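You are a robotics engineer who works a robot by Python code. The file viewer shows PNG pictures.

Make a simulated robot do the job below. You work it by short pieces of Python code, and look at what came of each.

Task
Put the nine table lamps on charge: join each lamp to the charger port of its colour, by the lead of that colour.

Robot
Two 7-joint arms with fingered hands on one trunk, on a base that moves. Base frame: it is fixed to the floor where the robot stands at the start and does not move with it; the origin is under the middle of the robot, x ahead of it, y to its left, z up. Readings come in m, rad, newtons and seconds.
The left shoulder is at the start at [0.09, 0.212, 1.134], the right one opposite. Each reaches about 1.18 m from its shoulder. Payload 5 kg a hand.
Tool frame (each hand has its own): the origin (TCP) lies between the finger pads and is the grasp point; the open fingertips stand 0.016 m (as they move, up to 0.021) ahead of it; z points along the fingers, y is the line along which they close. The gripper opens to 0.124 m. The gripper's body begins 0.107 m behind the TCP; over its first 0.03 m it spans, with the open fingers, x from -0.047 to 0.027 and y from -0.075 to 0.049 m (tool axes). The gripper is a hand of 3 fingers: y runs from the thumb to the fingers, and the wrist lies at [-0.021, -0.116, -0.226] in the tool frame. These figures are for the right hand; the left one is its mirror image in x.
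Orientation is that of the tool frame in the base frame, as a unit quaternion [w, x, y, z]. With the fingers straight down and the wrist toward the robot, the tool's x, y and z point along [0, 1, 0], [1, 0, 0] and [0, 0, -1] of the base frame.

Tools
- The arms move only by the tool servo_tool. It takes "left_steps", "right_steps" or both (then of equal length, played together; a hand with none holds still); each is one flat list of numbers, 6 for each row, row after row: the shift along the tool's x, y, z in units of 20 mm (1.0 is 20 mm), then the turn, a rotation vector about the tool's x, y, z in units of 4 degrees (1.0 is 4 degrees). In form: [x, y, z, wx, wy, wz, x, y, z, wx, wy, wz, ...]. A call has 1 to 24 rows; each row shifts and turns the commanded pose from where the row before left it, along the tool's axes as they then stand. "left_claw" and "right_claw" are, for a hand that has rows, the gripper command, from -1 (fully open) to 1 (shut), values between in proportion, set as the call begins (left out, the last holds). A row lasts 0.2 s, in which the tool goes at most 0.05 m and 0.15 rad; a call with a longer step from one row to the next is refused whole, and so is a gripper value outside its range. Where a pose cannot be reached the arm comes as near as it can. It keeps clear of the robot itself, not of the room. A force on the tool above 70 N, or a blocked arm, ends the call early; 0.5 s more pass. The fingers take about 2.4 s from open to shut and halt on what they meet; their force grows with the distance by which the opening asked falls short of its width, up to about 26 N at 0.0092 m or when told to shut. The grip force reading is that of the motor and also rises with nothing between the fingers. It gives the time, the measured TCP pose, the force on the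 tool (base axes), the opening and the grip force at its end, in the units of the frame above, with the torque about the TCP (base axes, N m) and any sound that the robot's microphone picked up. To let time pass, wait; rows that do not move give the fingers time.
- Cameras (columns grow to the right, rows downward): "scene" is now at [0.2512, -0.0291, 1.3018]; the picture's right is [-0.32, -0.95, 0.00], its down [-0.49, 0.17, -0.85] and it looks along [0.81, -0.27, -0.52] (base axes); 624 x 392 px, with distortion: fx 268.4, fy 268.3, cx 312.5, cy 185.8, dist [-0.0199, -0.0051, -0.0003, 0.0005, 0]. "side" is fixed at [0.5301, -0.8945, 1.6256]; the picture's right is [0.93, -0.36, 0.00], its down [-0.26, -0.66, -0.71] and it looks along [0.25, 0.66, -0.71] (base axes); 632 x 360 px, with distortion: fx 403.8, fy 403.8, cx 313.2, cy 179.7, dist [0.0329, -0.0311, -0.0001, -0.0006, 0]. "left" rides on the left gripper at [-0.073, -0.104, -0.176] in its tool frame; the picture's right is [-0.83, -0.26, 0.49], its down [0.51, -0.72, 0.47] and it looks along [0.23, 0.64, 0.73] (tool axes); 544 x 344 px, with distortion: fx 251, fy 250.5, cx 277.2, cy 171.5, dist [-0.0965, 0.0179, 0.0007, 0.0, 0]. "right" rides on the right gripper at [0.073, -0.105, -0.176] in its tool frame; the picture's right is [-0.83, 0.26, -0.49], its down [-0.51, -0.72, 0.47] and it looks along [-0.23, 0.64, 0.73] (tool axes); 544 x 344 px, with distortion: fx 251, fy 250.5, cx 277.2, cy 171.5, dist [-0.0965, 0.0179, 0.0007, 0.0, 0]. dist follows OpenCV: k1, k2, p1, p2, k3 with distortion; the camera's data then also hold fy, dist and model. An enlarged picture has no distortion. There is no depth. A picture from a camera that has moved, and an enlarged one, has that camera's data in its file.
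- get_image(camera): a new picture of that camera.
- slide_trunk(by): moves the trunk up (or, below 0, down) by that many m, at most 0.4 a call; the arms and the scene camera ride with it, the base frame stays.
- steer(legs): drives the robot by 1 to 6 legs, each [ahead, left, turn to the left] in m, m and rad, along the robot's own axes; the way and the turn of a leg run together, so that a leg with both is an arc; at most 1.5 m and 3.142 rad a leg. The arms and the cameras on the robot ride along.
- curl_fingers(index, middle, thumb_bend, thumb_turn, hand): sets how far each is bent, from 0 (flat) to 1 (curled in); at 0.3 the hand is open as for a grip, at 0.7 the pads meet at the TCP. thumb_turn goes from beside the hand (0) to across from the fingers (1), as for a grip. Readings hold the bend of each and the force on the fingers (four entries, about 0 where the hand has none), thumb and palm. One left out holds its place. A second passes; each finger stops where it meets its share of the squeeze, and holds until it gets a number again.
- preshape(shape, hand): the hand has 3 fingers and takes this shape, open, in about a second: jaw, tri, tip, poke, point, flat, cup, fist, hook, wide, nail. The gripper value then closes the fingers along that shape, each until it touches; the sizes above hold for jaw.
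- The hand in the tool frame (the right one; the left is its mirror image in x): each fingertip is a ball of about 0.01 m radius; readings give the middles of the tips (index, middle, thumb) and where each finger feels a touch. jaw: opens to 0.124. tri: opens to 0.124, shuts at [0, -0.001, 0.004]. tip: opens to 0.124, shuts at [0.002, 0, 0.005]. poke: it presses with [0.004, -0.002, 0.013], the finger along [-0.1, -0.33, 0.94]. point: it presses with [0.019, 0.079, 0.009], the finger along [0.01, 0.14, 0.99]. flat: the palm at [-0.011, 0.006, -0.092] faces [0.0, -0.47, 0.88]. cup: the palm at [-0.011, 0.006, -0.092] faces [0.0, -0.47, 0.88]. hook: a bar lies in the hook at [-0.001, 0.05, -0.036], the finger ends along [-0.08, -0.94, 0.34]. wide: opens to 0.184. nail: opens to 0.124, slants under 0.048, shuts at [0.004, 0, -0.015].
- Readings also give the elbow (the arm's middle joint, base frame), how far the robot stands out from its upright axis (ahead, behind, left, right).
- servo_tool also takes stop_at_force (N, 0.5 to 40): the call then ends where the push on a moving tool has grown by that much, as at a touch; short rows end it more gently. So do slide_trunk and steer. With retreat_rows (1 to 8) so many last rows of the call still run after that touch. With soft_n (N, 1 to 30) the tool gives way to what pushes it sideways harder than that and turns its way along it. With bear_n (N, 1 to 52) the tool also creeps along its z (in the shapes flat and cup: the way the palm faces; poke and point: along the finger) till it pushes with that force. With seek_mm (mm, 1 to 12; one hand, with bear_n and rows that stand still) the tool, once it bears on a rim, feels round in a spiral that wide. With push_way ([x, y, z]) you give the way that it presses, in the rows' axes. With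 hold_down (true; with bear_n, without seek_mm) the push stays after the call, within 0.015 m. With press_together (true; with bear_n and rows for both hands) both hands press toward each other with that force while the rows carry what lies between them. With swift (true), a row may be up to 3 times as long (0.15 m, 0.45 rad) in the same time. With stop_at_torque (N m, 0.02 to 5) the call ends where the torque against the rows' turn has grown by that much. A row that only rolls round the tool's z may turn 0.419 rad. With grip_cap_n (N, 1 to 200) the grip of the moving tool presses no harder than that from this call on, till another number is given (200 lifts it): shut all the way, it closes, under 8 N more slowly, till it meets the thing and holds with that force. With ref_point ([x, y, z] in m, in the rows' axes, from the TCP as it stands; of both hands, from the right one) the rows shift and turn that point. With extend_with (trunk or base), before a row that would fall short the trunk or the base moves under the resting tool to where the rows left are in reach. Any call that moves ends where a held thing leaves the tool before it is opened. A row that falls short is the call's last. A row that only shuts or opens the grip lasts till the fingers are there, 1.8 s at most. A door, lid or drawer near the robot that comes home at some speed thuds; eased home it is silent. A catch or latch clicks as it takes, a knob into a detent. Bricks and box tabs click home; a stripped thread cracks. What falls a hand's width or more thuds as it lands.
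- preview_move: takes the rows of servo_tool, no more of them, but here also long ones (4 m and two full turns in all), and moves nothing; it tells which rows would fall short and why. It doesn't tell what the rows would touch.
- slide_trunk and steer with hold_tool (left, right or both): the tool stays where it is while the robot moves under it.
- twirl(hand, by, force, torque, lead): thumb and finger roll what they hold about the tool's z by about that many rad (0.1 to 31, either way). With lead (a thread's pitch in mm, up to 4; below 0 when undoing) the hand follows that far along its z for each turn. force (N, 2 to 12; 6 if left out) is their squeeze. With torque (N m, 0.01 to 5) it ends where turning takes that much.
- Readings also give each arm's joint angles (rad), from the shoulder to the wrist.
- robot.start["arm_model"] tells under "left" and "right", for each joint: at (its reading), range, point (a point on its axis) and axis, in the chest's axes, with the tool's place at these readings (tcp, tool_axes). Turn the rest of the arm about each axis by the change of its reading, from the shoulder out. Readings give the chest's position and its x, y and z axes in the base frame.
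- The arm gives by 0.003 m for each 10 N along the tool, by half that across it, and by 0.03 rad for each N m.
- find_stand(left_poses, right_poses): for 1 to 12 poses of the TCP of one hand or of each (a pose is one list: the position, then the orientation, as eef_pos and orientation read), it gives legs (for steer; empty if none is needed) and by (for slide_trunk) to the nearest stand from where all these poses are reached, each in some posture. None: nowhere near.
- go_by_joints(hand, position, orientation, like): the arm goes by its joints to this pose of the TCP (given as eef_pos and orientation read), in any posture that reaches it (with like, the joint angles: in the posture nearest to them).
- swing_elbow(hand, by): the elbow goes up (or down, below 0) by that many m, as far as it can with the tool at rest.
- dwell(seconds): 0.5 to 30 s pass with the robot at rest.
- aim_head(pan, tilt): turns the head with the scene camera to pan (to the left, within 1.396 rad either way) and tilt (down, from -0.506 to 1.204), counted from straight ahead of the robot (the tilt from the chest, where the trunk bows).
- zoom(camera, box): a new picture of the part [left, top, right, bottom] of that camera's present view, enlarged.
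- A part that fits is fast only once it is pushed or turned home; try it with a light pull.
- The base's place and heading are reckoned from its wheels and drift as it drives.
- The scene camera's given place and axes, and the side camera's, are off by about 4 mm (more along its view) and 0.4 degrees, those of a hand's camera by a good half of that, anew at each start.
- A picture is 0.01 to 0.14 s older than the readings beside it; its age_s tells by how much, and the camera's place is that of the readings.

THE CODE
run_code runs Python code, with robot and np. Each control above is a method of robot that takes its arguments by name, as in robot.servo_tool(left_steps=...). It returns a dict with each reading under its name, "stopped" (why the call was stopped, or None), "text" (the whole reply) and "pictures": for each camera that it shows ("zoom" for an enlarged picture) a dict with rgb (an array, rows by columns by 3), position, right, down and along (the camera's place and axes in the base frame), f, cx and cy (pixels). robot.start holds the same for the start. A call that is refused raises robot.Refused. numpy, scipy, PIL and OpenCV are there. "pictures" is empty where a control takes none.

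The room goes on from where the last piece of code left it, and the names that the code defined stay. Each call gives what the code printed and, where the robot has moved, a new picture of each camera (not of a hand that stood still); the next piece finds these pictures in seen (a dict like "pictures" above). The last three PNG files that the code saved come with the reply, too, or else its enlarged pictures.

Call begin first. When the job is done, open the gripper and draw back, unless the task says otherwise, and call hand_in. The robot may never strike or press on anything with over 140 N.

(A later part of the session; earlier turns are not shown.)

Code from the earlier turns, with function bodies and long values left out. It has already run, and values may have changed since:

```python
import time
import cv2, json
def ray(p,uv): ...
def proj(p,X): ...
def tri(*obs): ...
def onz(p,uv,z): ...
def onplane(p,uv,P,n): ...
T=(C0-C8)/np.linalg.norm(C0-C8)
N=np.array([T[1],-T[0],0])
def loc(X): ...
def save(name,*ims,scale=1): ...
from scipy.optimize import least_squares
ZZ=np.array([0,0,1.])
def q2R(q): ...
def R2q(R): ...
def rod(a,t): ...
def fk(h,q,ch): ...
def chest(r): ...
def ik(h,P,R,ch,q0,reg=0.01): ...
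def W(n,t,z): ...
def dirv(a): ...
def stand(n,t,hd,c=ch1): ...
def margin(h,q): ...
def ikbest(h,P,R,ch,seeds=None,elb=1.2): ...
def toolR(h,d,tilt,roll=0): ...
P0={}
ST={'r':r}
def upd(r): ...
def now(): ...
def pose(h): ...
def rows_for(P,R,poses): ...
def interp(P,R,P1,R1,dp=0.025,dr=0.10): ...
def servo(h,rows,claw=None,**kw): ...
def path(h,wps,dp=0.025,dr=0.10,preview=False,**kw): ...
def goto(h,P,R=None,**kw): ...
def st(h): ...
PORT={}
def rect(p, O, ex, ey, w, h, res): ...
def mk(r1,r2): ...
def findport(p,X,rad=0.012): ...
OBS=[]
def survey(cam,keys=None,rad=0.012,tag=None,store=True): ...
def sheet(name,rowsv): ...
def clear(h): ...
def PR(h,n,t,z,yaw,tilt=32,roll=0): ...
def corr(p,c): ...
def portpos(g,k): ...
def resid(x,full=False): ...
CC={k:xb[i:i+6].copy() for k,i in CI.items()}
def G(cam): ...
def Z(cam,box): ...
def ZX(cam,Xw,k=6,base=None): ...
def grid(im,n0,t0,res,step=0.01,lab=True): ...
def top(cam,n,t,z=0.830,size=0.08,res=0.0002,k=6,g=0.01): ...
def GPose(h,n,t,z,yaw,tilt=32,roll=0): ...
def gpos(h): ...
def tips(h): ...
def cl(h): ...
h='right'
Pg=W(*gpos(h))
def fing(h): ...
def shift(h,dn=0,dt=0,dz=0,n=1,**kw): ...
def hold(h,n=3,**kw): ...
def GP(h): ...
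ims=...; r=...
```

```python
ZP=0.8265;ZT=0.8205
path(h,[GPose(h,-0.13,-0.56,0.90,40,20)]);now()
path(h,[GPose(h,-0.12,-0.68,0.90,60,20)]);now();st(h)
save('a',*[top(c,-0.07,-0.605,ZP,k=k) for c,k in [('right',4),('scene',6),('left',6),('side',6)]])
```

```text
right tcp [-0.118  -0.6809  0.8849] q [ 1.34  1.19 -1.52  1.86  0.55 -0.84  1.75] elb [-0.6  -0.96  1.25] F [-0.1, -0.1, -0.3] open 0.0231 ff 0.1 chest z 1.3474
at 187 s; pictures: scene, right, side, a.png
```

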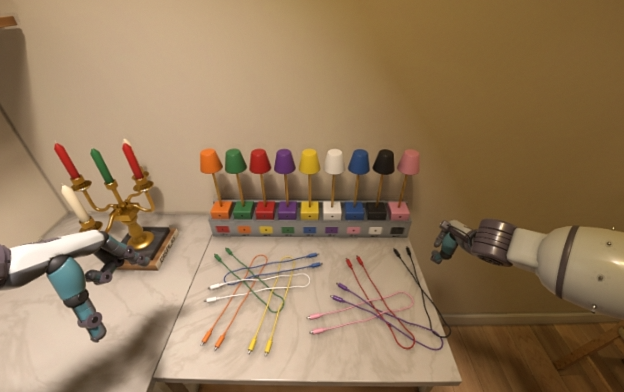

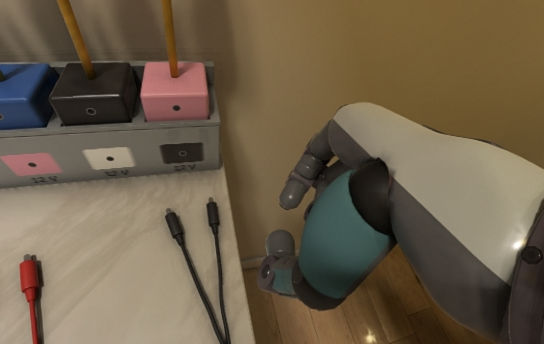

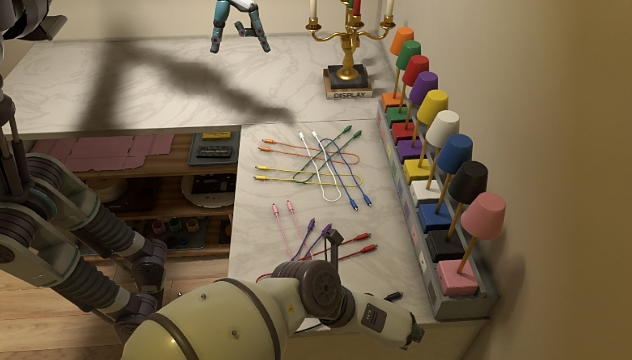

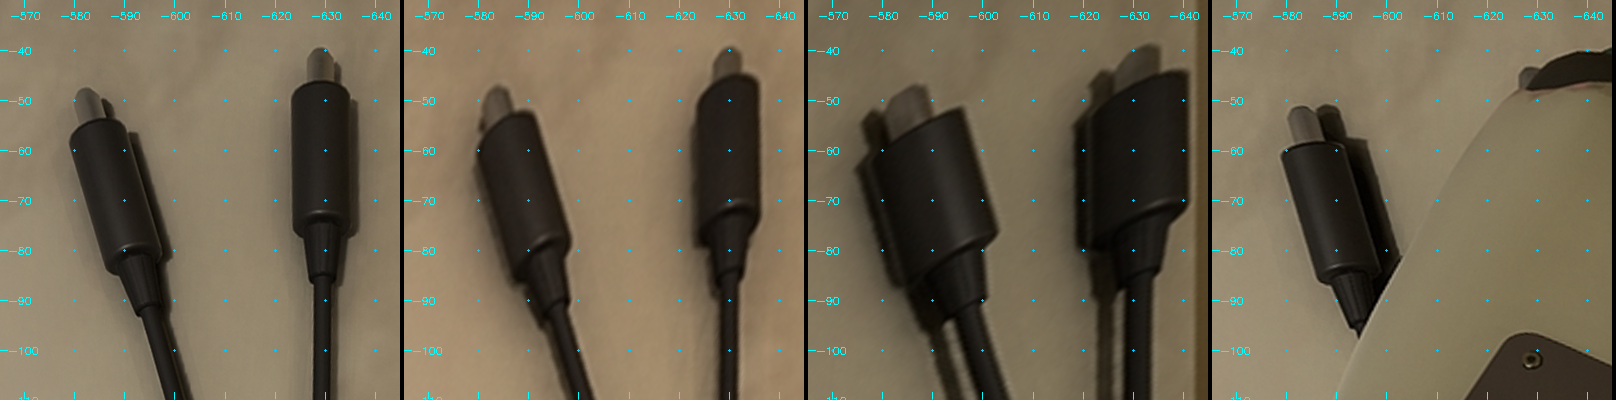

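```python
ZP=0.828
hold(h,3,claw=0.66)
path(h,[GPose(h,-0.10,-0.60,0.89,15.4,30),GPose(h,-0.071,-0.589,0.855,15.4,30)]);path(h,[GPose(h,-0.071,-0.589,0.842,15.4,30)],dp=0.005);hold(h,1)
path(h,[GPose(h,-0.071,-0.589,0.840,15.4,30)],dp=0.005);print(gpos(h))
r=path(h,[GPose(h,-0.071,-0.589,0.826,15.4,30)],dp=0.001,stop_at_force=3);hold(h);print(gpos(h),tips(h));fing(h)
Pg=W(*gpos(h));save('a',*[ZX(c,Pg,k)['rgb'] for c,k in [('right',4),('left',6),('side',6)]])
```

```text
[-0.0704 -0.5883  0.8401]
STOPPED: stopped in row 5 (right hand): the force on the tool changed by as much as was asked; the commanded pose now lies on the row's line, as far along as the tool got
[-0.0698 -0.589   0.8392] [array([-0.0628, -0.6097,  0.8388]), array([-0.1056, -0.5945,  0.8666]), array([-0.0758, -0.5698,  0.8396])]
tips [0.0049, 0.0208, -0.014] [0.0037, -0.0211, -0.0158] ff [0.0, 0.0, 0.0, 0.0, 0.0, 0.0] touch None open 0.0215 grip 0.1 F [-0.06, 0.19, 0.31]
at 195 s; pictures: scene, right, side, a.png
```

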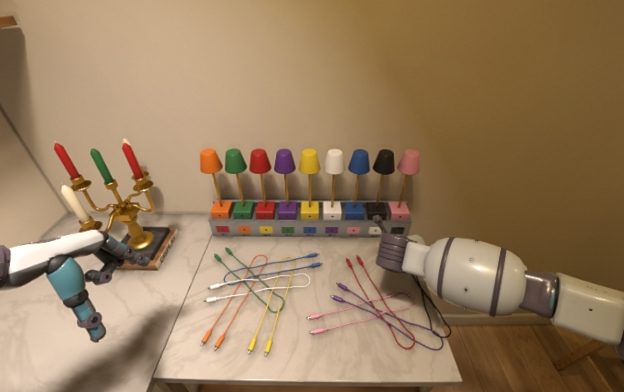

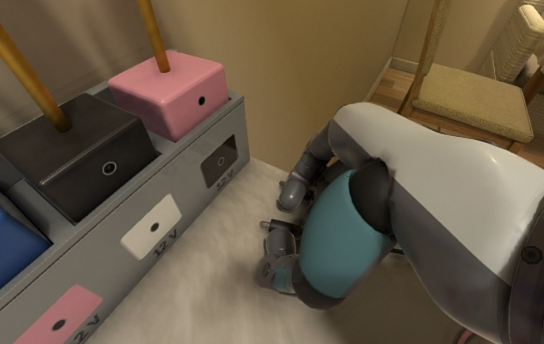

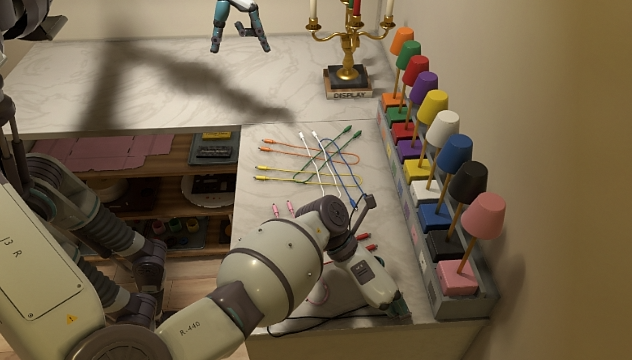

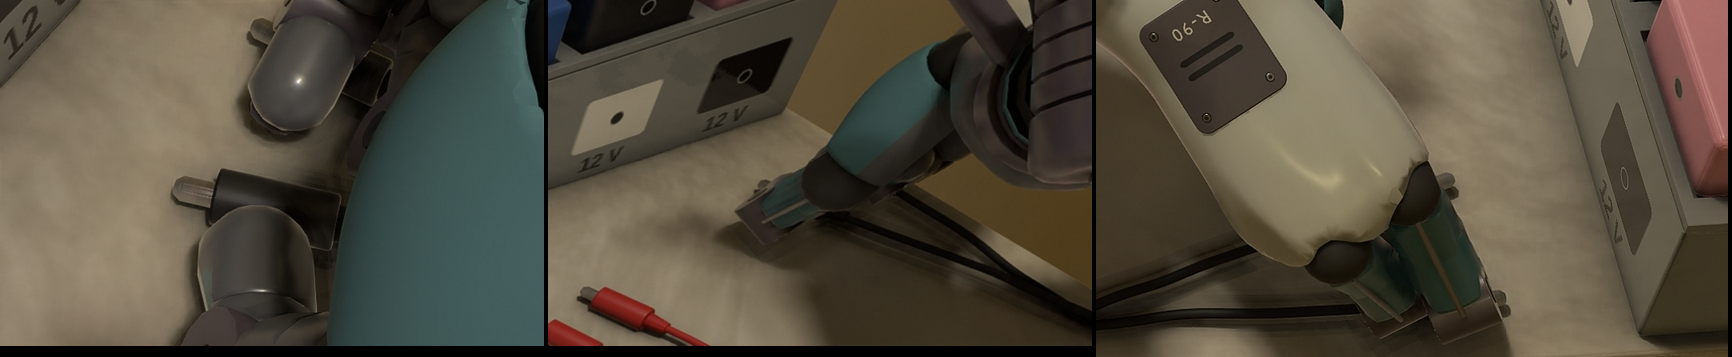

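```python
shift(h,dz=-0.002,n=2);hold(h);fing(h);print(gpos(h))
```

```text
tips [0.0048, 0.0213, -0.0141] [0.0037, -0.0211, -0.0158] ff [5.0, 0.0, 0.0, 0.0, 0.0, 0.0] touch [[-0.0028, 0.0404, -0.0133], None, None] open 0.0213 grip 0.0 F [0.19, -0.05, 4.95]
[-0.0711 -0.5881  0.8381]
at 196 s; pictures: scene, side
```

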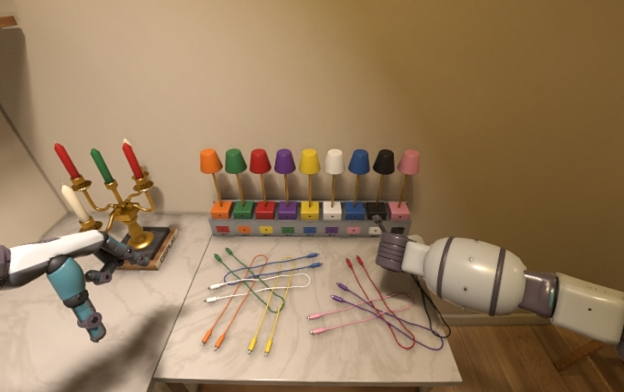

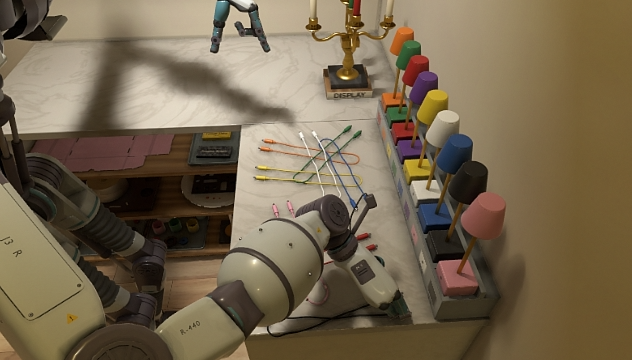

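```python
shift(h,dz=0.0015,n=1)
lv=dirv(15.4+90);c_=W(-0.071,-0.589,0)+lv*0.017;n_,t_,_=loc(c_)
path(h,[GPose(h,n_,t_,0.8385,15.4,30)],dp=0.003)
r=path(h,[GPose(h,n_,t_,0.826,15.4,30)],dp=0.001,stop_at_force=3);hold(h);print(gpos(h),tips(h));fing(h)
Pg=W(*gpos(h));save('a',*[ZX(c,Pg,k)['rgb'] for c,k in [('right',4),('left',6),('side',6)]])
```

```text
STOPPED: stopped in row 11 (right hand): the force on the tool changed by as much as was asked; the commanded pose now lies on the row's line, as far along as the tool got
[-0.0772 -0.5733  0.832 ] [array([-0.07  , -0.5931,  0.8318]), array([-0.1128, -0.5788,  0.8596]), array([-0.0845, -0.5548,  0.8324])]
tips [0.0053, 0.02, -0.014] [0.0024, -0.0208, -0.0165] ff [0.0, 0.0, 0.0, 0.0, 1.5, 0.1] touch [None, None, [-0.0037, -0.0192, -0.0066]] open 0.0215 grip 0.0 F [-0.24, -0.31, 1.31]
at 202 s; pictures: scene, right, side, a.png
```

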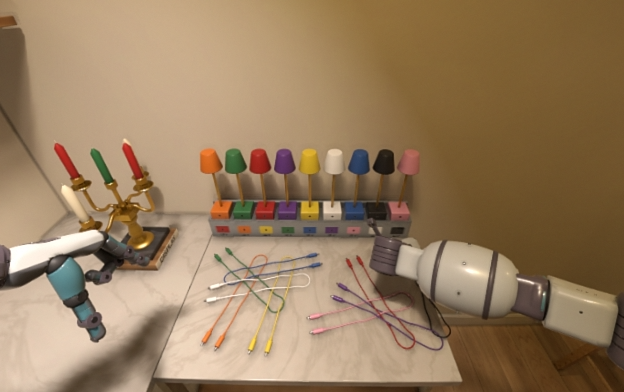

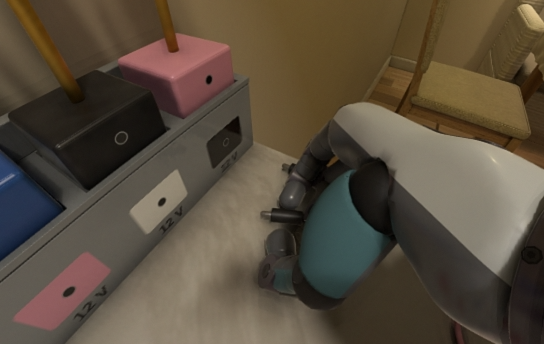

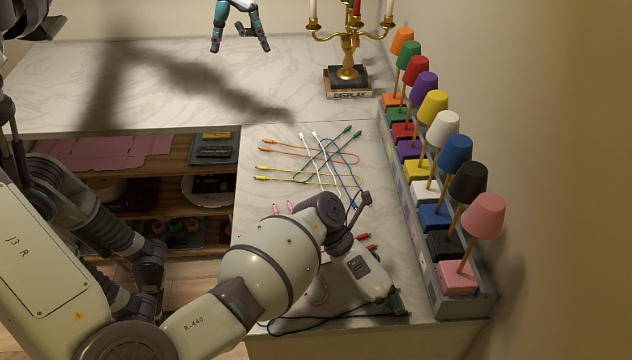

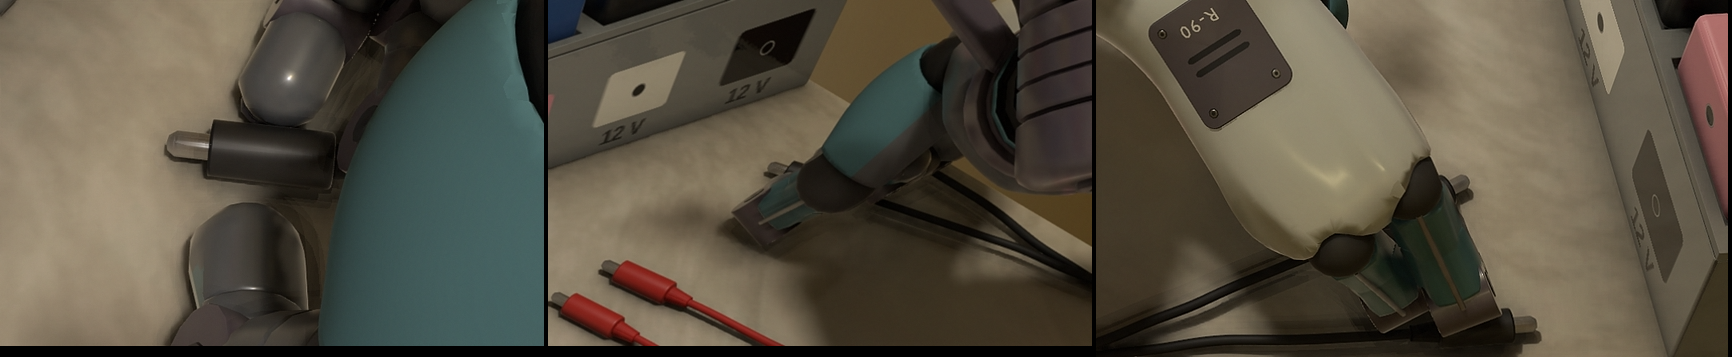

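```python
def way(h,v): return [float(x) for x in pose(h)[1].T@v]
r=hold(h,8,claw=1,grip_cap_n=5,bear_n=3,push_way=way(h,-ZZ));print(r['stopped']);fing(h);print(gpos(h),tips(h))
a=[ZX(c,Pg,k)['rgb'] for c,k in [('right',4),('left',6),('side',6)]]
shift(h,dz=0.024,n=3);hold(h);fing(h)
Pg=W(*gpos(h));save('a',*a);save('b',*[ZX(c,Pg,k)['rgb'] for c,k in [('right',4),('left',6),('side',6)]])
```

```text
None
tips [0.0058, 0.0109, -0.0143] [0.0026, -0.015, -0.0171] ff [4.5, 0.0, 0.0, 0.1, 4.9, 0.0] touch [[0.0032, 0.004, -0.0121], None, [0.0044, -0.0093, -0.0086]] open 0.0054 grip 4.8 F [0.1, -0.07, 3.05]
[-0.0775 -0.5729  0.8314] [array([-0.0725, -0.5839,  0.8317]), array([-0.1178, -0.5813,  0.8687]), array([-0.0834, -0.56  ,  0.8324])]
tips [0.0058, 0.0109, -0.0143] [0.0026, -0.015, -0.0171] ff [2.4, 0.0, 0.1, 0.0, 2.3, 0.1] touch [[0.0022, 0.0023, -0.0103], None, [0.0033, -0.0071, -0.0109]] open 0.0048 grip 3.1 F [-0.2, 0.29, -0.16]
at 207 s; pictures: scene, right, side, a.png, b.png
```

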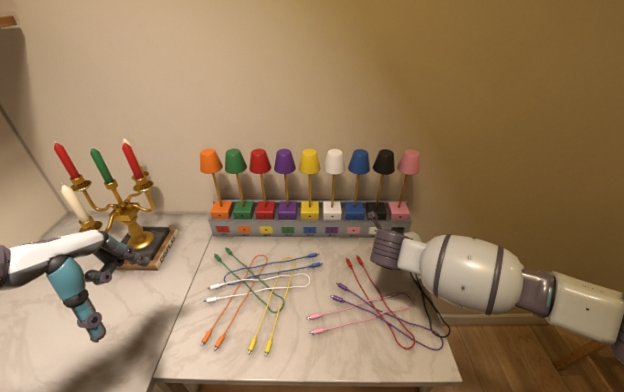

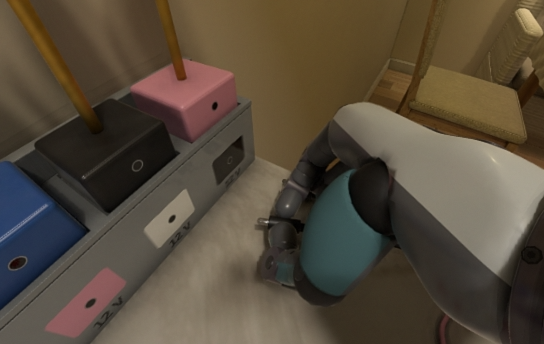

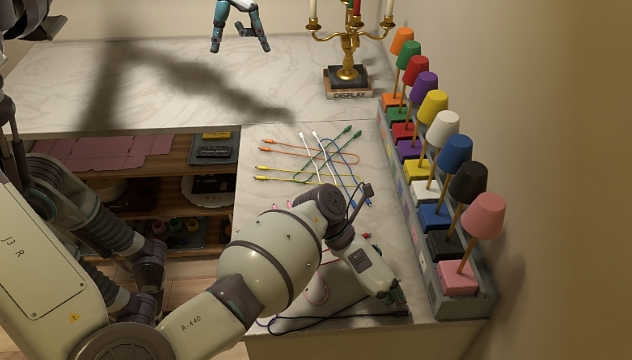

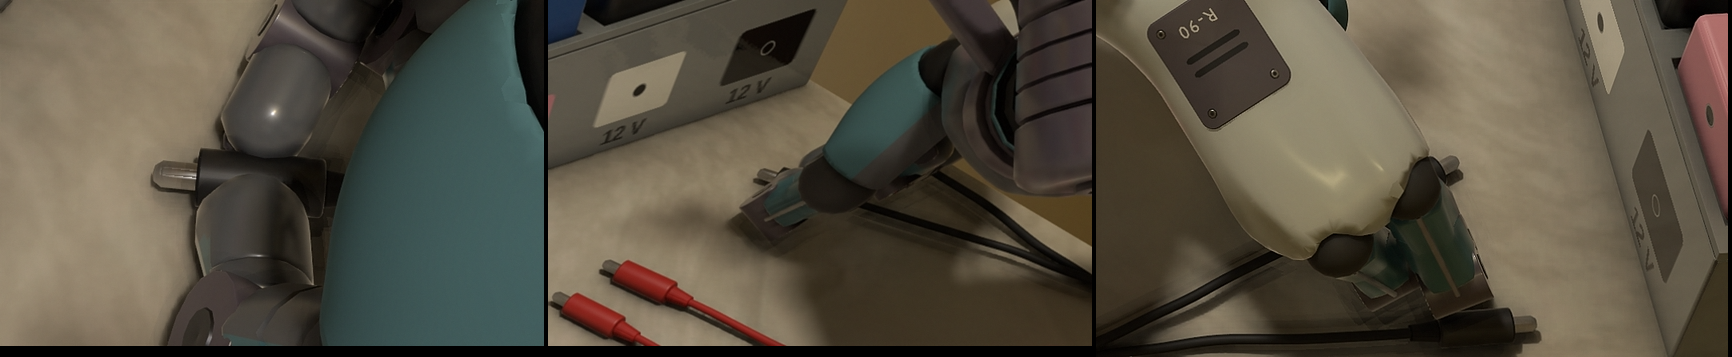

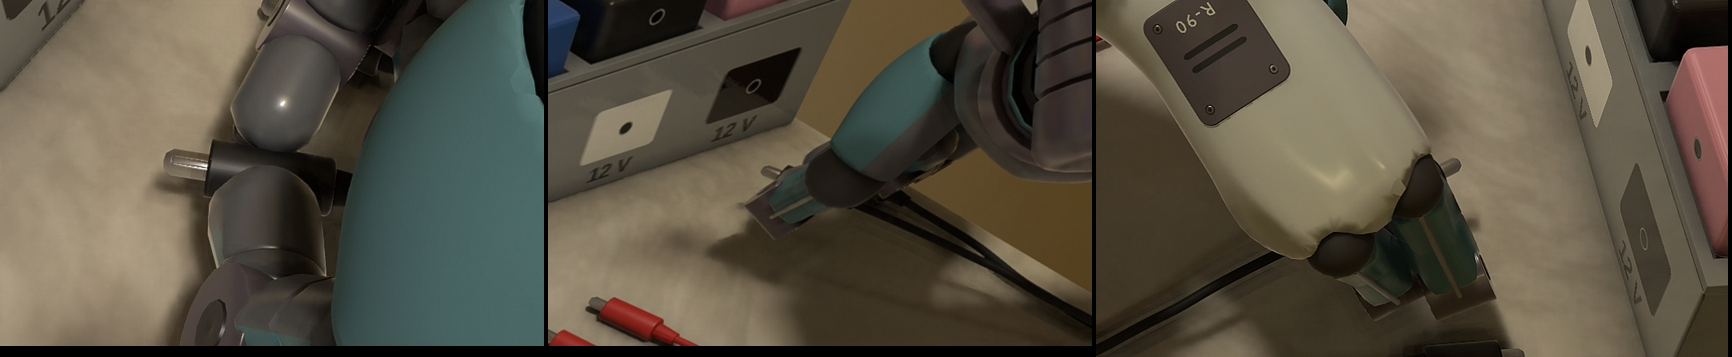

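```python
shift(h,dz=-0.016,n=3);hold(h);print(gpos(h))
ims=[]
for cap in [8,12,18,26]:
    r=hold(h,6,claw=1,grip_cap_n=cap);print(cap,r['stopped']);fing(h)
    ims.append(ZX('right',W(*gpos(h)),6)['rgb'][:,60:460])
    if r['right_finger forces'][0]<1:break
save('a',*ims);print(r['text'][-400:])
```

```text
[-0.0757 -0.5729  0.8387]
8 None
tips [0.0058, 0.0109, -0.0143] [0.0026, -0.015, -0.0171] ff [2.4, 0.0, 0.1, 0.0, 2.3, 0.0] touch [[0.0025, 0.0036, -0.0101], None, [0.0032, -0.0079, -0.0107]] open 0.0048 grip 2.7 F [0.01, -0.13, -0.1]
12 None
tips [0.0058, 0.0109, -0.0143] [0.0031, -0.0153, -0.0168] ff [4.5, 0.1, 0.0, 0.0, 4.4, 0.0] touch [[0.0018, 0.0033, -0.0079], None, [0.0037, -0.0076, -0.0112]] open 0.0044 grip 5.6 F [0.17, -0.01, 0.02]
18 None
tips [0.0058, 0.0109, -0.0143] [0.0037, -0.0151, -0.0162] ff [7.1, 0.0, 0.1, 0.1, 7.1, 0.1] touch [[0.0026, 0.0038, -0.0085], None, [0.0039, -0.0068, -0.0097]] open 0.0036 grip 8.4 F [-0.07, 0.08, -0.09]
26 None
tips [0.0068, 0.01, -0.0141] [0.0037, -0.0151, -0.0162] ff [9.9, 0.1, 0.0, 0.1, 9.8, 0.0] touch [[0.0037, 0.0041, -0.006], None, [0.005, -0.007, -0.0077]] open 0.0027 grip 11.3 F [-0.08, -0.33, 0.01]
]
right_elbow: [0.3779, -0.6551, 1.1243]
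right joints allow a turn about the tool's z of: [1.396, -6.283]
trunk travel left (down, up): [-0.526, 0.038]
robot x, y, heading: [0.2113, -0.0623, -0.287]
stands out: [0.77, 0.26, 0.767, 0.607]
chest position: [0.2272, -0.0669, 1.3479]
chest axes: [[0.9252, -0.275, -0.2615], [0.2849, 0.9585, 0.0], [0.2507, -0.0745, 0.9652]]
head pan, tilt: [0.002, 0.621]
at 214 s; pictures: scene, right, side, a.png
```

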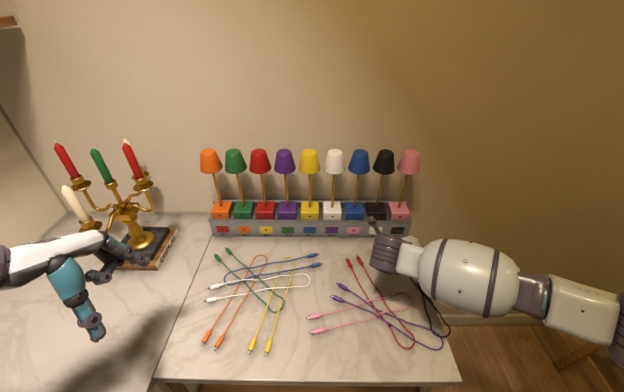

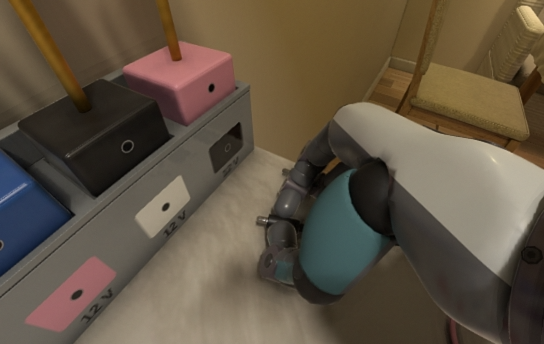

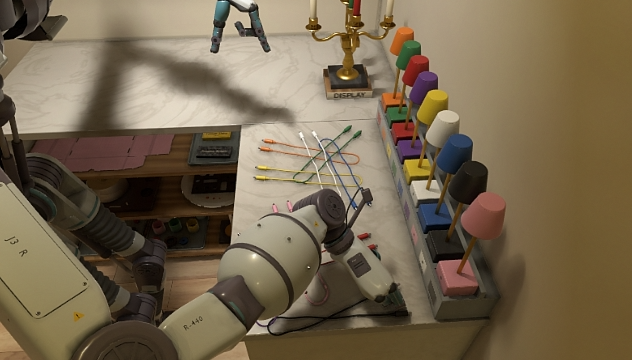

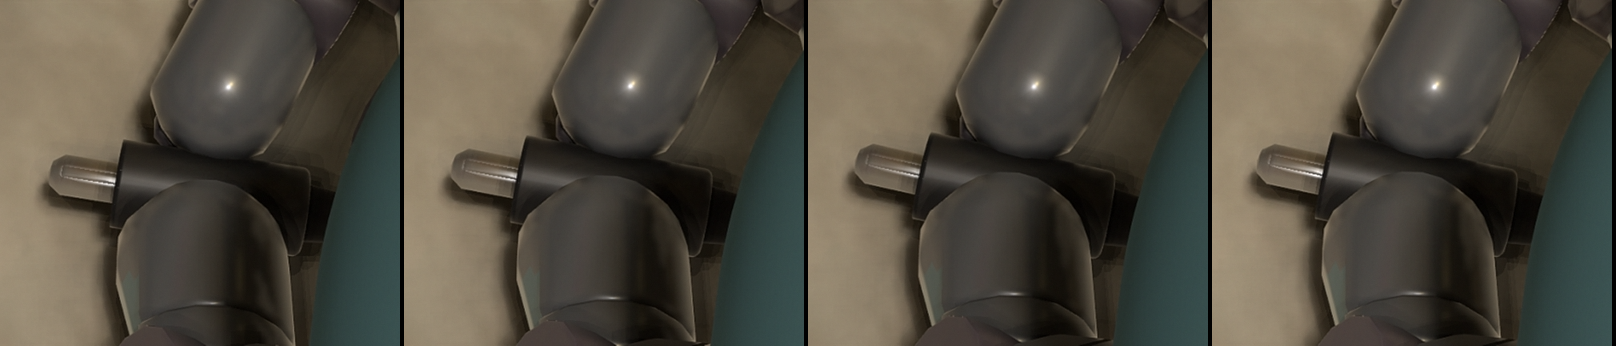

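```python
r=hold(h,6,claw=1,grip_cap_n=40);fing(h)
shift(h,dz=0.024,n=3)
path(h,[GPose(h,-0.06,-0.595,0.866,5,30,10)],dp=0.008,dr=0.05);hold(h);fing(h);st(h);print(cl(h))
Pg=W(*gpos(h));V={c:ZX(c,Pg+0.005*N,k) for c,k in [('right',5),('left',6),('side',6),('scene',6)]}
def crop(p,X,half=0.035,out=400):
    u,v=proj(p,X);s=half*p['f']/((X-p['position'])@p['along']);k=out/(2*s)
    M=np.array([[k,0,(out-1)/2-k*u],[0,k,(out-1)/2-k*v]])
    q=dict(p);q['rgb']=cv2.warpAffine(p['rgb'],M,(out,out),flags=cv2.INTER_CUBIC);q['f']=p['f']*k;q['cx']=k*p['cx']+M[0,2];q['cy']=k*p['cy']+M[1,2];q.pop('fy',None);return q
V={c:crop(p,Pg+0.005*N) for c,p in V.items()}
save('a',*[p['rgb'] for p in V.values()])
```

```text
tips [0.0068, 0.01, -0.0141] [0.0037, -0.0151, -0.0162] ff [10.0, 0.0, 0.0, 0.0, 9.8, 0.1] touch [[0.0036, 0.0036, -0.0063], None, [0.0053, -0.0071, -0.0082]] open 0.0027 grip 12.0 F [0.05, -0.17, -0.11]
tips [0.0068, 0.01, -0.0141] [0.0037, -0.0151, -0.0162] ff [10.1, 0.0, 0.0, 0.0, 9.6, 0.0] touch [[0.0043, 0.0035, -0.0069], None, [0.0053, -0.007, -0.0082]] open 0.0027 grip 11.7 F [0.21, -0.17, -0.28]
right tcp [-0.0571 -0.5943  0.8502] q [ 1.18  0.79 -1.29  1.7   0.44 -1.53  2.66] elb [-0.49 -0.84  1.13] F [0.2, -0.6, 0.1] open 0.0027 ff 11.7 chest z 1.3479
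{'table': 0.137, 'lamps': 0.058, 'candles': 0.582}
at 219 s; pictures: scene, right, side, a.png
```

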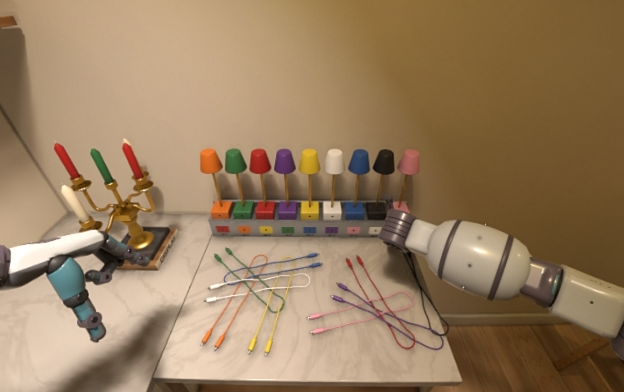

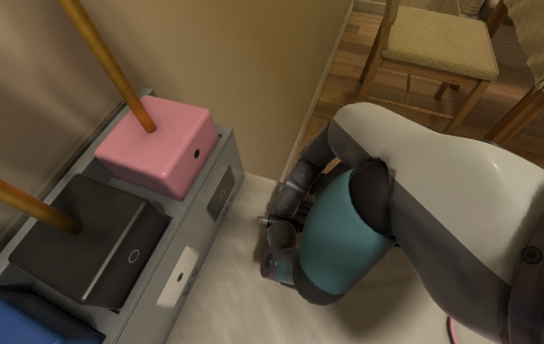

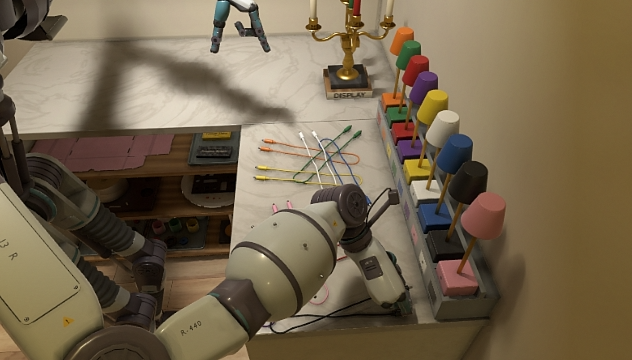

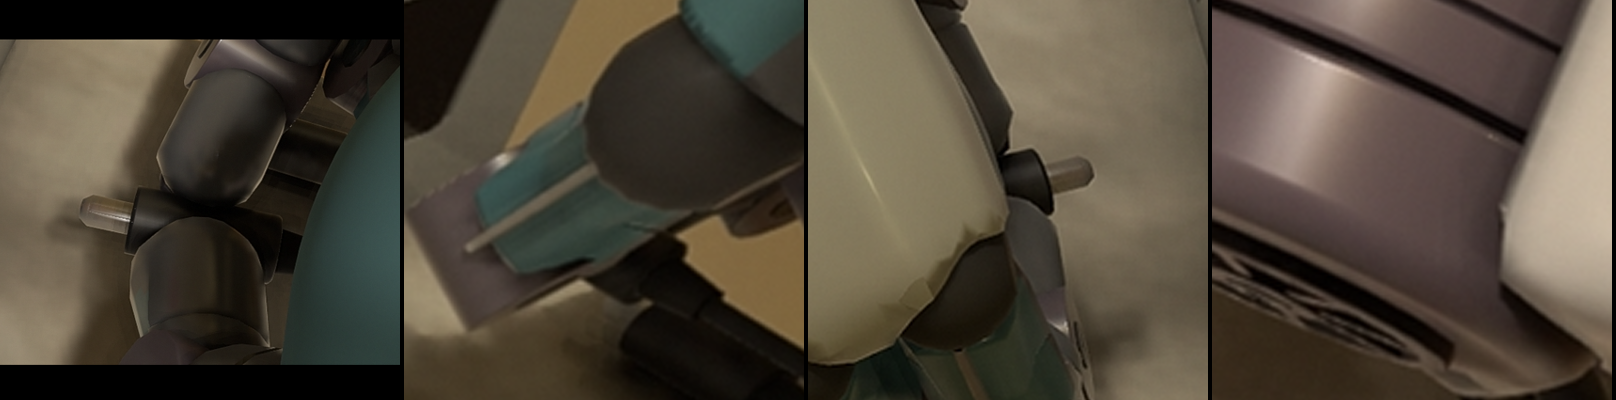

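```python
from scipy.optimize import minimize
from scipy.ndimage import map_coordinates
RB=0.0058;LP=0.009;LB=0.0348;LT=0.045
def unit(v): return v/np.linalg.norm(v)
def contour(p,tip,d):
    v=unit(tip-d*0.02-p['position']);e1=unit(np.cross(d,v));e2=np.cross(d,e1)
    if e2@v>0:e2=-e2
    f=unit(d-(d@v)*v);P=[];Nn=[]
    for sg in (1,-1):
        for s in np.linspace(LP+.001,LB-.0015,12):P.append(tip-d*s+sg*RB*e1);Nn.append(sg*e1)
        for s in np.linspace(.003,LP-.002,4):P.append(tip-d*s+sg*.0027*e1);Nn.append(sg*e1)
        for s in np.linspace(LB+.003,LT-.001,4):P.append(tip-d*s+sg*(.0037-(s-LB)*.11)*e1);Nn.append(sg*e1)
    for ph in np.radians(np.linspace(25,155,7)):
        for s,r_ in ((LP,RB),(LB-.0004,RB-.0003)):
            P.append(tip-d*s+r_*(np.cos(ph)*e1+np.sin(ph)*e2));tg=-np.sin(ph)*e1+np.cos(ph)*e2;Nn.append(unit(np.cross(tg,v)))
    for ph in np.radians(np.linspace(30,150,6)):
        n=np.cos(ph)*e1+np.sin(ph)*f;P.append(tip-d*.0027+.0027*n);Nn.append(n)
    return np.array(P),np.array(Nn)
def prep(p,X,sig):
    k=p['f']/((X-p['position'])@p['along'])
    im=np.log(p['rgb'].astype(np.float32)+20);im=cv2.GaussianBlur(im,(0,0),max(0.7,sig*k))
    return im,k
def escore(p,im,k,tip,d,sig,occ=None):
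    P,Nn=contour(p,tip,d);a=proj(p,P+Nn*sig).astype(np.float32);b=proj(p,P-Nn*sig).astype(np.float32)
    A=cv2.remap(im,a[None,:,0],a[None,:,1],cv2.INTER_LINEAR,borderMode=cv2.BORDER_REPLICATE)[0];B=cv2.remap(im,b[None,:,0],b[None,:,1],cv2.INTER_LINEAR,borderMode=cv2.BORDER_REPLICATE)[0]
    g=np.linalg.norm(A-B,axis=1);g=np.tanh(g/0.35)
    if occ is not None:g=g*occ
    return g.sum()
def dvec(yaw,pitch): return dirv(yaw)*np.cos(np.radians(pitch))+ZZ*np.sin(np.radians(pitch))
def angs(d): return np.degrees(np.arctan2(d@T,d@N)),np.degrees(np.arcsin(d[2]))
def overlay(p,tip,d,col=(0,255,0)):
    im=p['rgb'].copy()
    for u,v in proj(p,contour(p,tip,d)[0]):cv2.circle(im,(int(round(u)),int(round(v))),1,col,-1)
    return im
def fit_table(views,n,t,yaw,z=None,pitch=0,free=False,span=(0.004,10),ns=400):
    # (n,t) is the middle of the body
    z=ZP if z is None else z;rng=np.random.default_rng(0)
    def mkp(x):
        d=dvec(yaw+x[2]*3,pitch+(x[4]*3 if free else 0));return W(n+x[0]*1e-3,t+x[1]*1e-3,z+(x[3]*1e-3 if free else 0))+d*0.022,d
    nx=5 if free else 3
    c=np.zeros((ns,nx));c[1:,:3]=rng.uniform(-1,1,(ns-1,3))*[span[0]*1e3,span[0]*1e3,span[1]/3]
    for sig,keep in ((0.001,5),(0.0004,2)):
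        pr=[prep(p,W(n,t,z),sig) for p in views]
        f=lambda x:-sum(escore(p,im,k,*mkp(x),sig) for p,(im,k) in zip(views,pr))
        c=sorted(c,key=f)[:keep]
        c=[minimize(f,x,method='Nelder-Mead',options=dict(initial_simplex=np.vstack([x,x+np.eye(nx)*sig*1e3]),xatol=.05,fatol=.02)).x for x in c]
    x=min(c,key=f);tip,d=mkp(x);return tip,d,-f(x)/len(views)
t0=time.time();PAIR=[];ims=[]
for k in ['or1','ye2','wh2','gr2','bl1','pi1','pu1','re1']:
    c_,ang=P0[k];Xw=W(c_[0]+.002,c_[1]+.003,ZP)
    vs=[crop(ZX(c,Xw),Xw,0.035,200) for c in ['scene','left']]
    tip,d,s=fit_table(vs,c_[0]+.002,c_[1]+.003,ang,free=True,span=(0.006,15));print(k,loc(tip),np.round(angs(d),1),round(s,1))
    sv=crop(ZX('side',Xw),Xw,0.035,200);m=loc(tip-d*.022);t2,d2,s2=fit_table([sv],m[0],m[1],angs(d)[0],z=m[2],pitch=angs(d)[1],span=(0.005,3));print('   side',loc(t2)-loc(tip),round(s2,1))
    PAIR.append((sv,tip-d*.022,proj(sv,t2-d2*.022),s2))
    ims.append(np.concatenate([overlay(v,tip,d) for v in vs]+[overlay(sv,t2,d2)],0))
save('a',*ims);print(time.time()-t0)
```

```text
or1 [-0.3671 -0.0389  0.8262] [161.   -2.6] 48.2
   side [-0.0023 -0.0011  0.    ] 50.6
ye2 [-0.3891 -0.2007  0.8275] [170.1  -0.4] 49.5
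   side [-0.0013 -0.0014  0.    ] 51.8
wh2 [-0.2101 -0.0044  0.8279] [107.3  -3.7] 47.7
   side [-0.0009 -0.0016  0.    ] 42.1
gr2 [-0.0543 -0.0143  0.8287] [47.3  2. ] 49.9
   side [-0.0015 -0.0019  0.    ] 47.5
bl1 [-0.1163 -0.342   0.8282] [-75.2   1.2] 48.4
   side [-0.0065  0.0039  0.    ] 23.2
pi1 [-0.3323 -0.3044  0.8251] [102.6  -1.8] 37.1
   side [-0.002   0.0014  0.    ] 28.3
pu1 [-0.2301 -0.3598  0.8279] [70.1  1.2] 45.8
   side [-0.0018 -0.0108  0.    ] 23.8
re1 [-0.0932 -0.4191  0.8285] [18.2  2. ] 50.9
   side [-0.0038  0.0141  0.    ] 35.5
49.0551643371582
at 219 s; pictures: a.png
```

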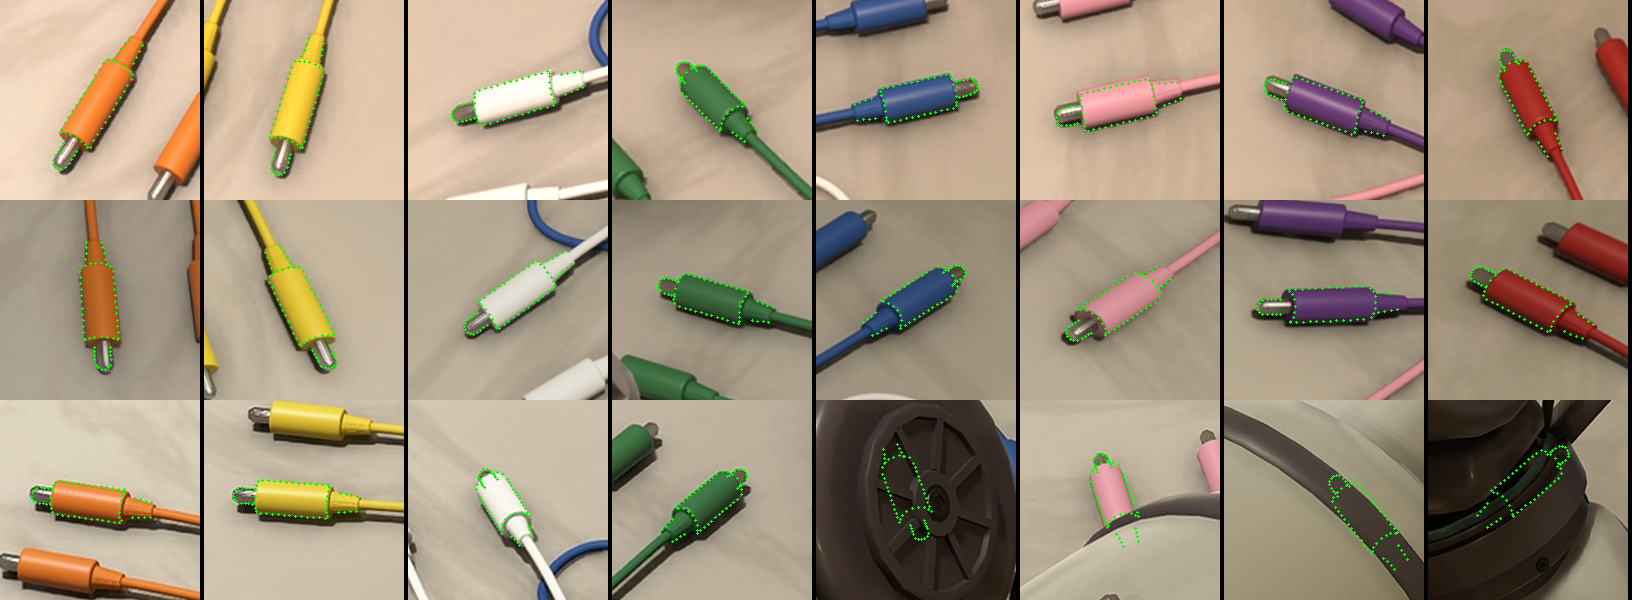

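```python
sobs=[(o['p'],PORT[o['key']],o['uv']) for o in OBS if o['cam']=='side']+[(p,X_,uv) for p,X_,uv,s2 in PAIR[:4]]
pp=sobs[0][0];sobs.append((pp,W(-0.0480,-0.5835,0.828),proj(pp,W(-0.051,-0.5825,0.8265))))
def rs(c):
    return np.r_[np.ravel([(proj(corr(p,c),X_)-uv)/p['f']*np.linalg.norm(X_-p['position'])*1000 for p,X_,uv in sobs])/0.4,c/np.array([.005]*3+[.007]*3)]
s=least_squares(rs,np.zeros(6),loss='soft_l1',x_scale=.001);CC['side']=s.x;print(s.x,(rs(s.x)[-16:-6]*.4).round(2),np.std(rs(s.x)[:-6])*.4)
_S=[];
for sg in (1,-1):
    _S+=[(s,sg*RB,0,0,sg,0,0) for s in np.linspace(LP+.001,LB-.0015,12)]+[(s,sg*.0027,0,0,sg,0,0) for s in np.linspace(.003,LP-.002,4)]+[(s,sg*(.0037-(s-LB)*.11),0,0,sg,0,0) for s in np.linspace(LB+.003,LT-.001,4)]
for ph in np.radians(np.linspace(25,155,7)):
    for s,r_ in ((LP,RB),(LB-.0004,RB-.0003)):_S.append((s,r_*np.cos(ph),r_*np.sin(ph),0,np.cos(ph),0,np.sin(ph)))
for ph in np.radians(np.linspace(30,150,6)):_S.append((.0027,.0027*np.cos(ph),0,.0027*np.sin(ph),np.cos(ph),np.sin(ph),0))
_S=np.array(_S)
def cross(a,b): return np.array([a[1]*b[2]-a[2]*b[1],a[2]*b[0]-a[0]*b[2],a[0]*b[1]-a[1]*b[0]])
def contour(p,tip,d):
    v=unit(tip-d*0.02-p['position']);e1=unit(cross(d,v));e2=cross(d,e1)
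    if e2@v>0:e2=-e2
    f=unit(d-(d@v)*v)
    P=tip+_S[:,:4]@np.array([-d,e1,e2,f]);a=e2@f
    c1=np.where(_S[:,6]>0,_S[:,4]*a,_S[:,4]);c2=_S[:,5]+_S[:,6];nn=np.hypot(c1,c2)
    return P,(c1/nn)[:,None]*e1+(c2/nn)[:,None]*f
def spheres(h):
    P,R=pose(h);ft=np.array(ST['r'][h+'_fingertips']);sg=1 if h=='right' else -1;out=[]
    for k in range(4):out+=[(ft[0]+np.array([0,.87,-.5])*.008*k,.0098),(ft[2]+np.array([0,-1,-.1])*.008*k,.0098)]
    for k in range(1,6):out+=[(ft[2]+np.array([0,-.03,-.003])+np.array([-.002*sg,-.006,-.01])*k,.012),(ft[0]+np.array([0,.022,-.014])+np.array([0,.003,-.01])*k,.012)]
    for k in range(3):out.append((np.array([0.002*sg,-.062,-.06-.02*k]),.021))
    return np.array([P+R@c for c,_ in out]),np.array([r_ for _,r_ in out])
def visible(p,P,sph):
    C,rad=sph;o=p['position'];D=P-o;L=np.linalg.norm(D,axis=1);D=D/L[:,None];t=D@(C-o).T
    d2=((C-o)**2).sum(1)[None]-t*t
    return ~((d2<rad[None]**2)&(t<L[:,None])).any(1)
HELD={}
def fit_held(h,cams,init=None,tilt=30,ns=600,wide=12,name='a'):
    P,R=pose(h);ft=np.array(ST['r'][h+'_fingertips']);sg=1 if h=='right' else -1;t=np.radians(tilt)
    d0=np.array([sg*np.cos(t),0,np.sin(t)]);dn=np.array([-sg*np.sin(t),0,np.cos(t)]);ey=np.array([0,1.,0])
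    c0=(ft[0]+ft[2])/2+dn*0.0055
    Xw=P+R@c0;views=[crop(ZX(c,Xw+R@d0*0.004,5 if c==h else 6),Xw+R@d0*0.004,0.03,400) for c in cams];sph=spheres(h)
    def mkp(x):
        d=unit(d0+ey*np.radians(x[3]*3)+dn*np.radians(x[4]*3));c=c0+(ey*x[1]+dn*x[2])*1e-3
        return P+R@(c+d*(0.023+x[0]*1e-3)),R@d
    rng=np.random.default_rng(0);c=rng.uniform(-1,1,(ns,5))*[5,1.5,1.5,wide/3,wide/3];c[0]=0
    for sig,keep in ((0.0008,6),(0.0003,3)):
        pr=[prep(p,Xw,sig) for p in views]
        def f(x):
            tip,d=mkp(x);s=0
            for p,(im,k) in zip(views,pr):
                vis=visible(p,contour(p,tip,d)[0],sph)
                s+=escore(p,im,k,tip,d,sig,vis)+0.35*(~vis).sum()
            return -s+(x[1]**2+x[2]**2)*0.35+(x[3]**2+x[4]**2)*0.02
        c=sorted(c,key=f)[:keep]
        c=[minimize(f,x,method='Nelder-Mead',options=dict(initial_simplex=np.vstack([x,x+np.eye(5)*sig*1e3]),xatol=.03,fatol=.01)).x for x in c]
    x=min(c,key=f);tip,d=mkp(x);HELD[h]=(R.T@(tip-P),R.T@d)
    print('held: along %.1f mm, off %.1f %.1f mm, yaw %.1f, droop %.1f deg; tip'%(23+x[0],x[1],x[2],x[3]*3,x[4]*3),loc(tip),np.round(angs(d),1),round(-f(x),1))
    ims=[]
    for p in views:
        im=p['rgb'].copy();Pc=contour(p,tip,d)[0]
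        for (u,v),vis in zip(proj(p,Pc),visible(p,Pc,sph)):cv2.circle(im,(int(round(u)),int(round(v))),1,(0,255,0) if vis else (255,0,0),-1)
        ims.append(im)
    if name:save(name,*ims)
    return views
t0=time.time();vw=fit_held('right',['right','side','left']);print(time.time()-t0)
```

```text
[-0.001  -0.0038 -0.0002 -0.0023  0.0021 -0.0011] [ 0.65  0.03 -0.07 -0.1  -0.21 -0.37  0.52  0.19  2.12  1.67] 0.46916329058101125
held: along 24.3 mm, off -1.7 -0.2 mm, yaw -5.4, droop -6.2 deg; tip [-0.0365 -0.5884  0.8643] [9.1 7.1] 76.2
5.4790802001953125
at 219 s; pictures: a.png
```

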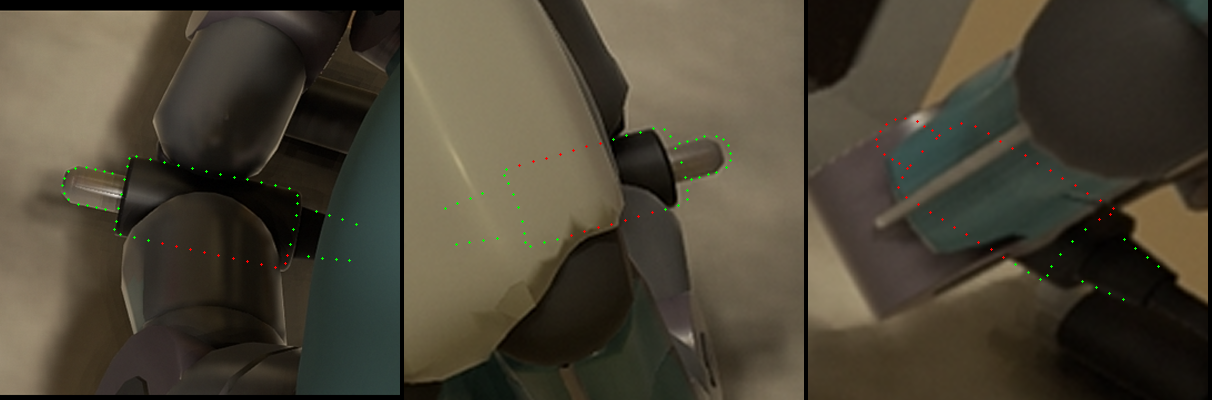

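```python
HELD[h]=(HELD[h][0],unit(HELD[h][1]*0.75+0.25*np.array([np.cos(np.radians(30)),0,0.5])))
def align(a,b):
    ax=np.cross(a,b);s=np.linalg.norm(ax)
    return np.eye(3) if s<1e-9 else rod(ax/s,np.arctan2(s,a@b))
def PPose(h,tipw,yaw=0,roll=15,pitch=0):
    tt,dt=HELD[h];sg=1 if h=='right' else -1
    tl=np.degrees(np.arctan2(dt[2],sg*dt[0]));R=toolR(h,dirv(yaw),tl,roll)
    R=align(R@dt,dvec(yaw,pitch))@R
    return (np.array(tipw)-R@tt,R)
def tipnow(h): P,R=pose(h);return P+R@HELD[h][0],R@HELD[h][1]
def settle(h,ps,n=2):
    for i in range(n):
        hold(h,2);P,R=pose(h)
        e=(ps[0]+ps[1]@HELD[h][0])-(P+R@HELD[h][0])
        if np.linalg.norm(e)<0.0004:break
        servo(h,[np.r_[R.T@e/0.02,0,0,0]])
    hold(h,2)
def portcheck(h,key,name='a',extra=()):
    p=ZX(h,PORT[key],6);Xf,s,vis=findport(p,PORT[key],0.004);tip,d=tipnow(h)
    print('port seen off (mm)',((loc(Xf)-loc(PORT[key]))*1000).round(1),round(s,2),'tip-port',((loc(tip)-loc(PORT[key]))*1000).round(1),np.round(angs(d),1))
    ims=[]
    for c in (h,)+tuple(extra):
        q=crop(ZX(c,PORT[key]-0.012*N,4 if c==h else 6),PORT[key]-0.012*N,0.03,360);im=overlay(q,tip,d)
        for k in np.arange(0,0.02,0.002):u,v=proj(q,tip+d*k);cv2.circle(im,(int(u),int(v)),1,(255,255,0),-1)
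        u,v=proj(q,PORT[key]);cv2.circle(im,(int(round(u)),int(round(v))),3,(255,0,255),1);ims.append(im)
    if name:save(name,*ims)
    return Xf,s
key='C8';ps=PPose(h,PORT[key]-0.007*N,0,12)
path(h,[ps],dp=0.006,dr=0.04);settle(h,ps);st(h);print(cl(h));fing(h)
portcheck(h,key,extra=('side','left'))
P,R=pose(h);cw=P+R@np.array([0.073,-0.105,-0.176]);print('cam',loc(cw))
save('b',*[crop(ZX(c,cw,4),cw,0.08,400)['rgb'] for c in ['side','left','scene']])
```

```text
right tcp [-0.0289 -0.6042  0.8464] q [ 1.22  0.71 -1.24  1.54  0.55 -1.59  2.64] elb [-0.47 -0.81  1.13] F [0.1, 0.2, -0.2] open 0.0027 ff 11.3 chest z 1.3463
{'table': 0.143, 'lamps': -0.0, 'candles': 0.577}
tips [0.0068, 0.01, -0.0141] [0.0037, -0.0151, -0.0162] ff [10.2, 0.0, 0.1, 0.0, 9.7, 0.0] touch [[0.0033, 0.0042, -0.0073], None, [0.0051, -0.0072, -0.0073]] open 0.0027 grip 11.3 F [-0.19, -0.26, -0.53]
port seen off (mm) [-0.  -2.4  3.6] 0.08 tip-port [-7.7  0.8 -0.3] [ 0.1 -0. ]
cam [-0.031  -0.5405  1.0544]
at 223 s; pictures: scene, right, side, a.png, b.png
```

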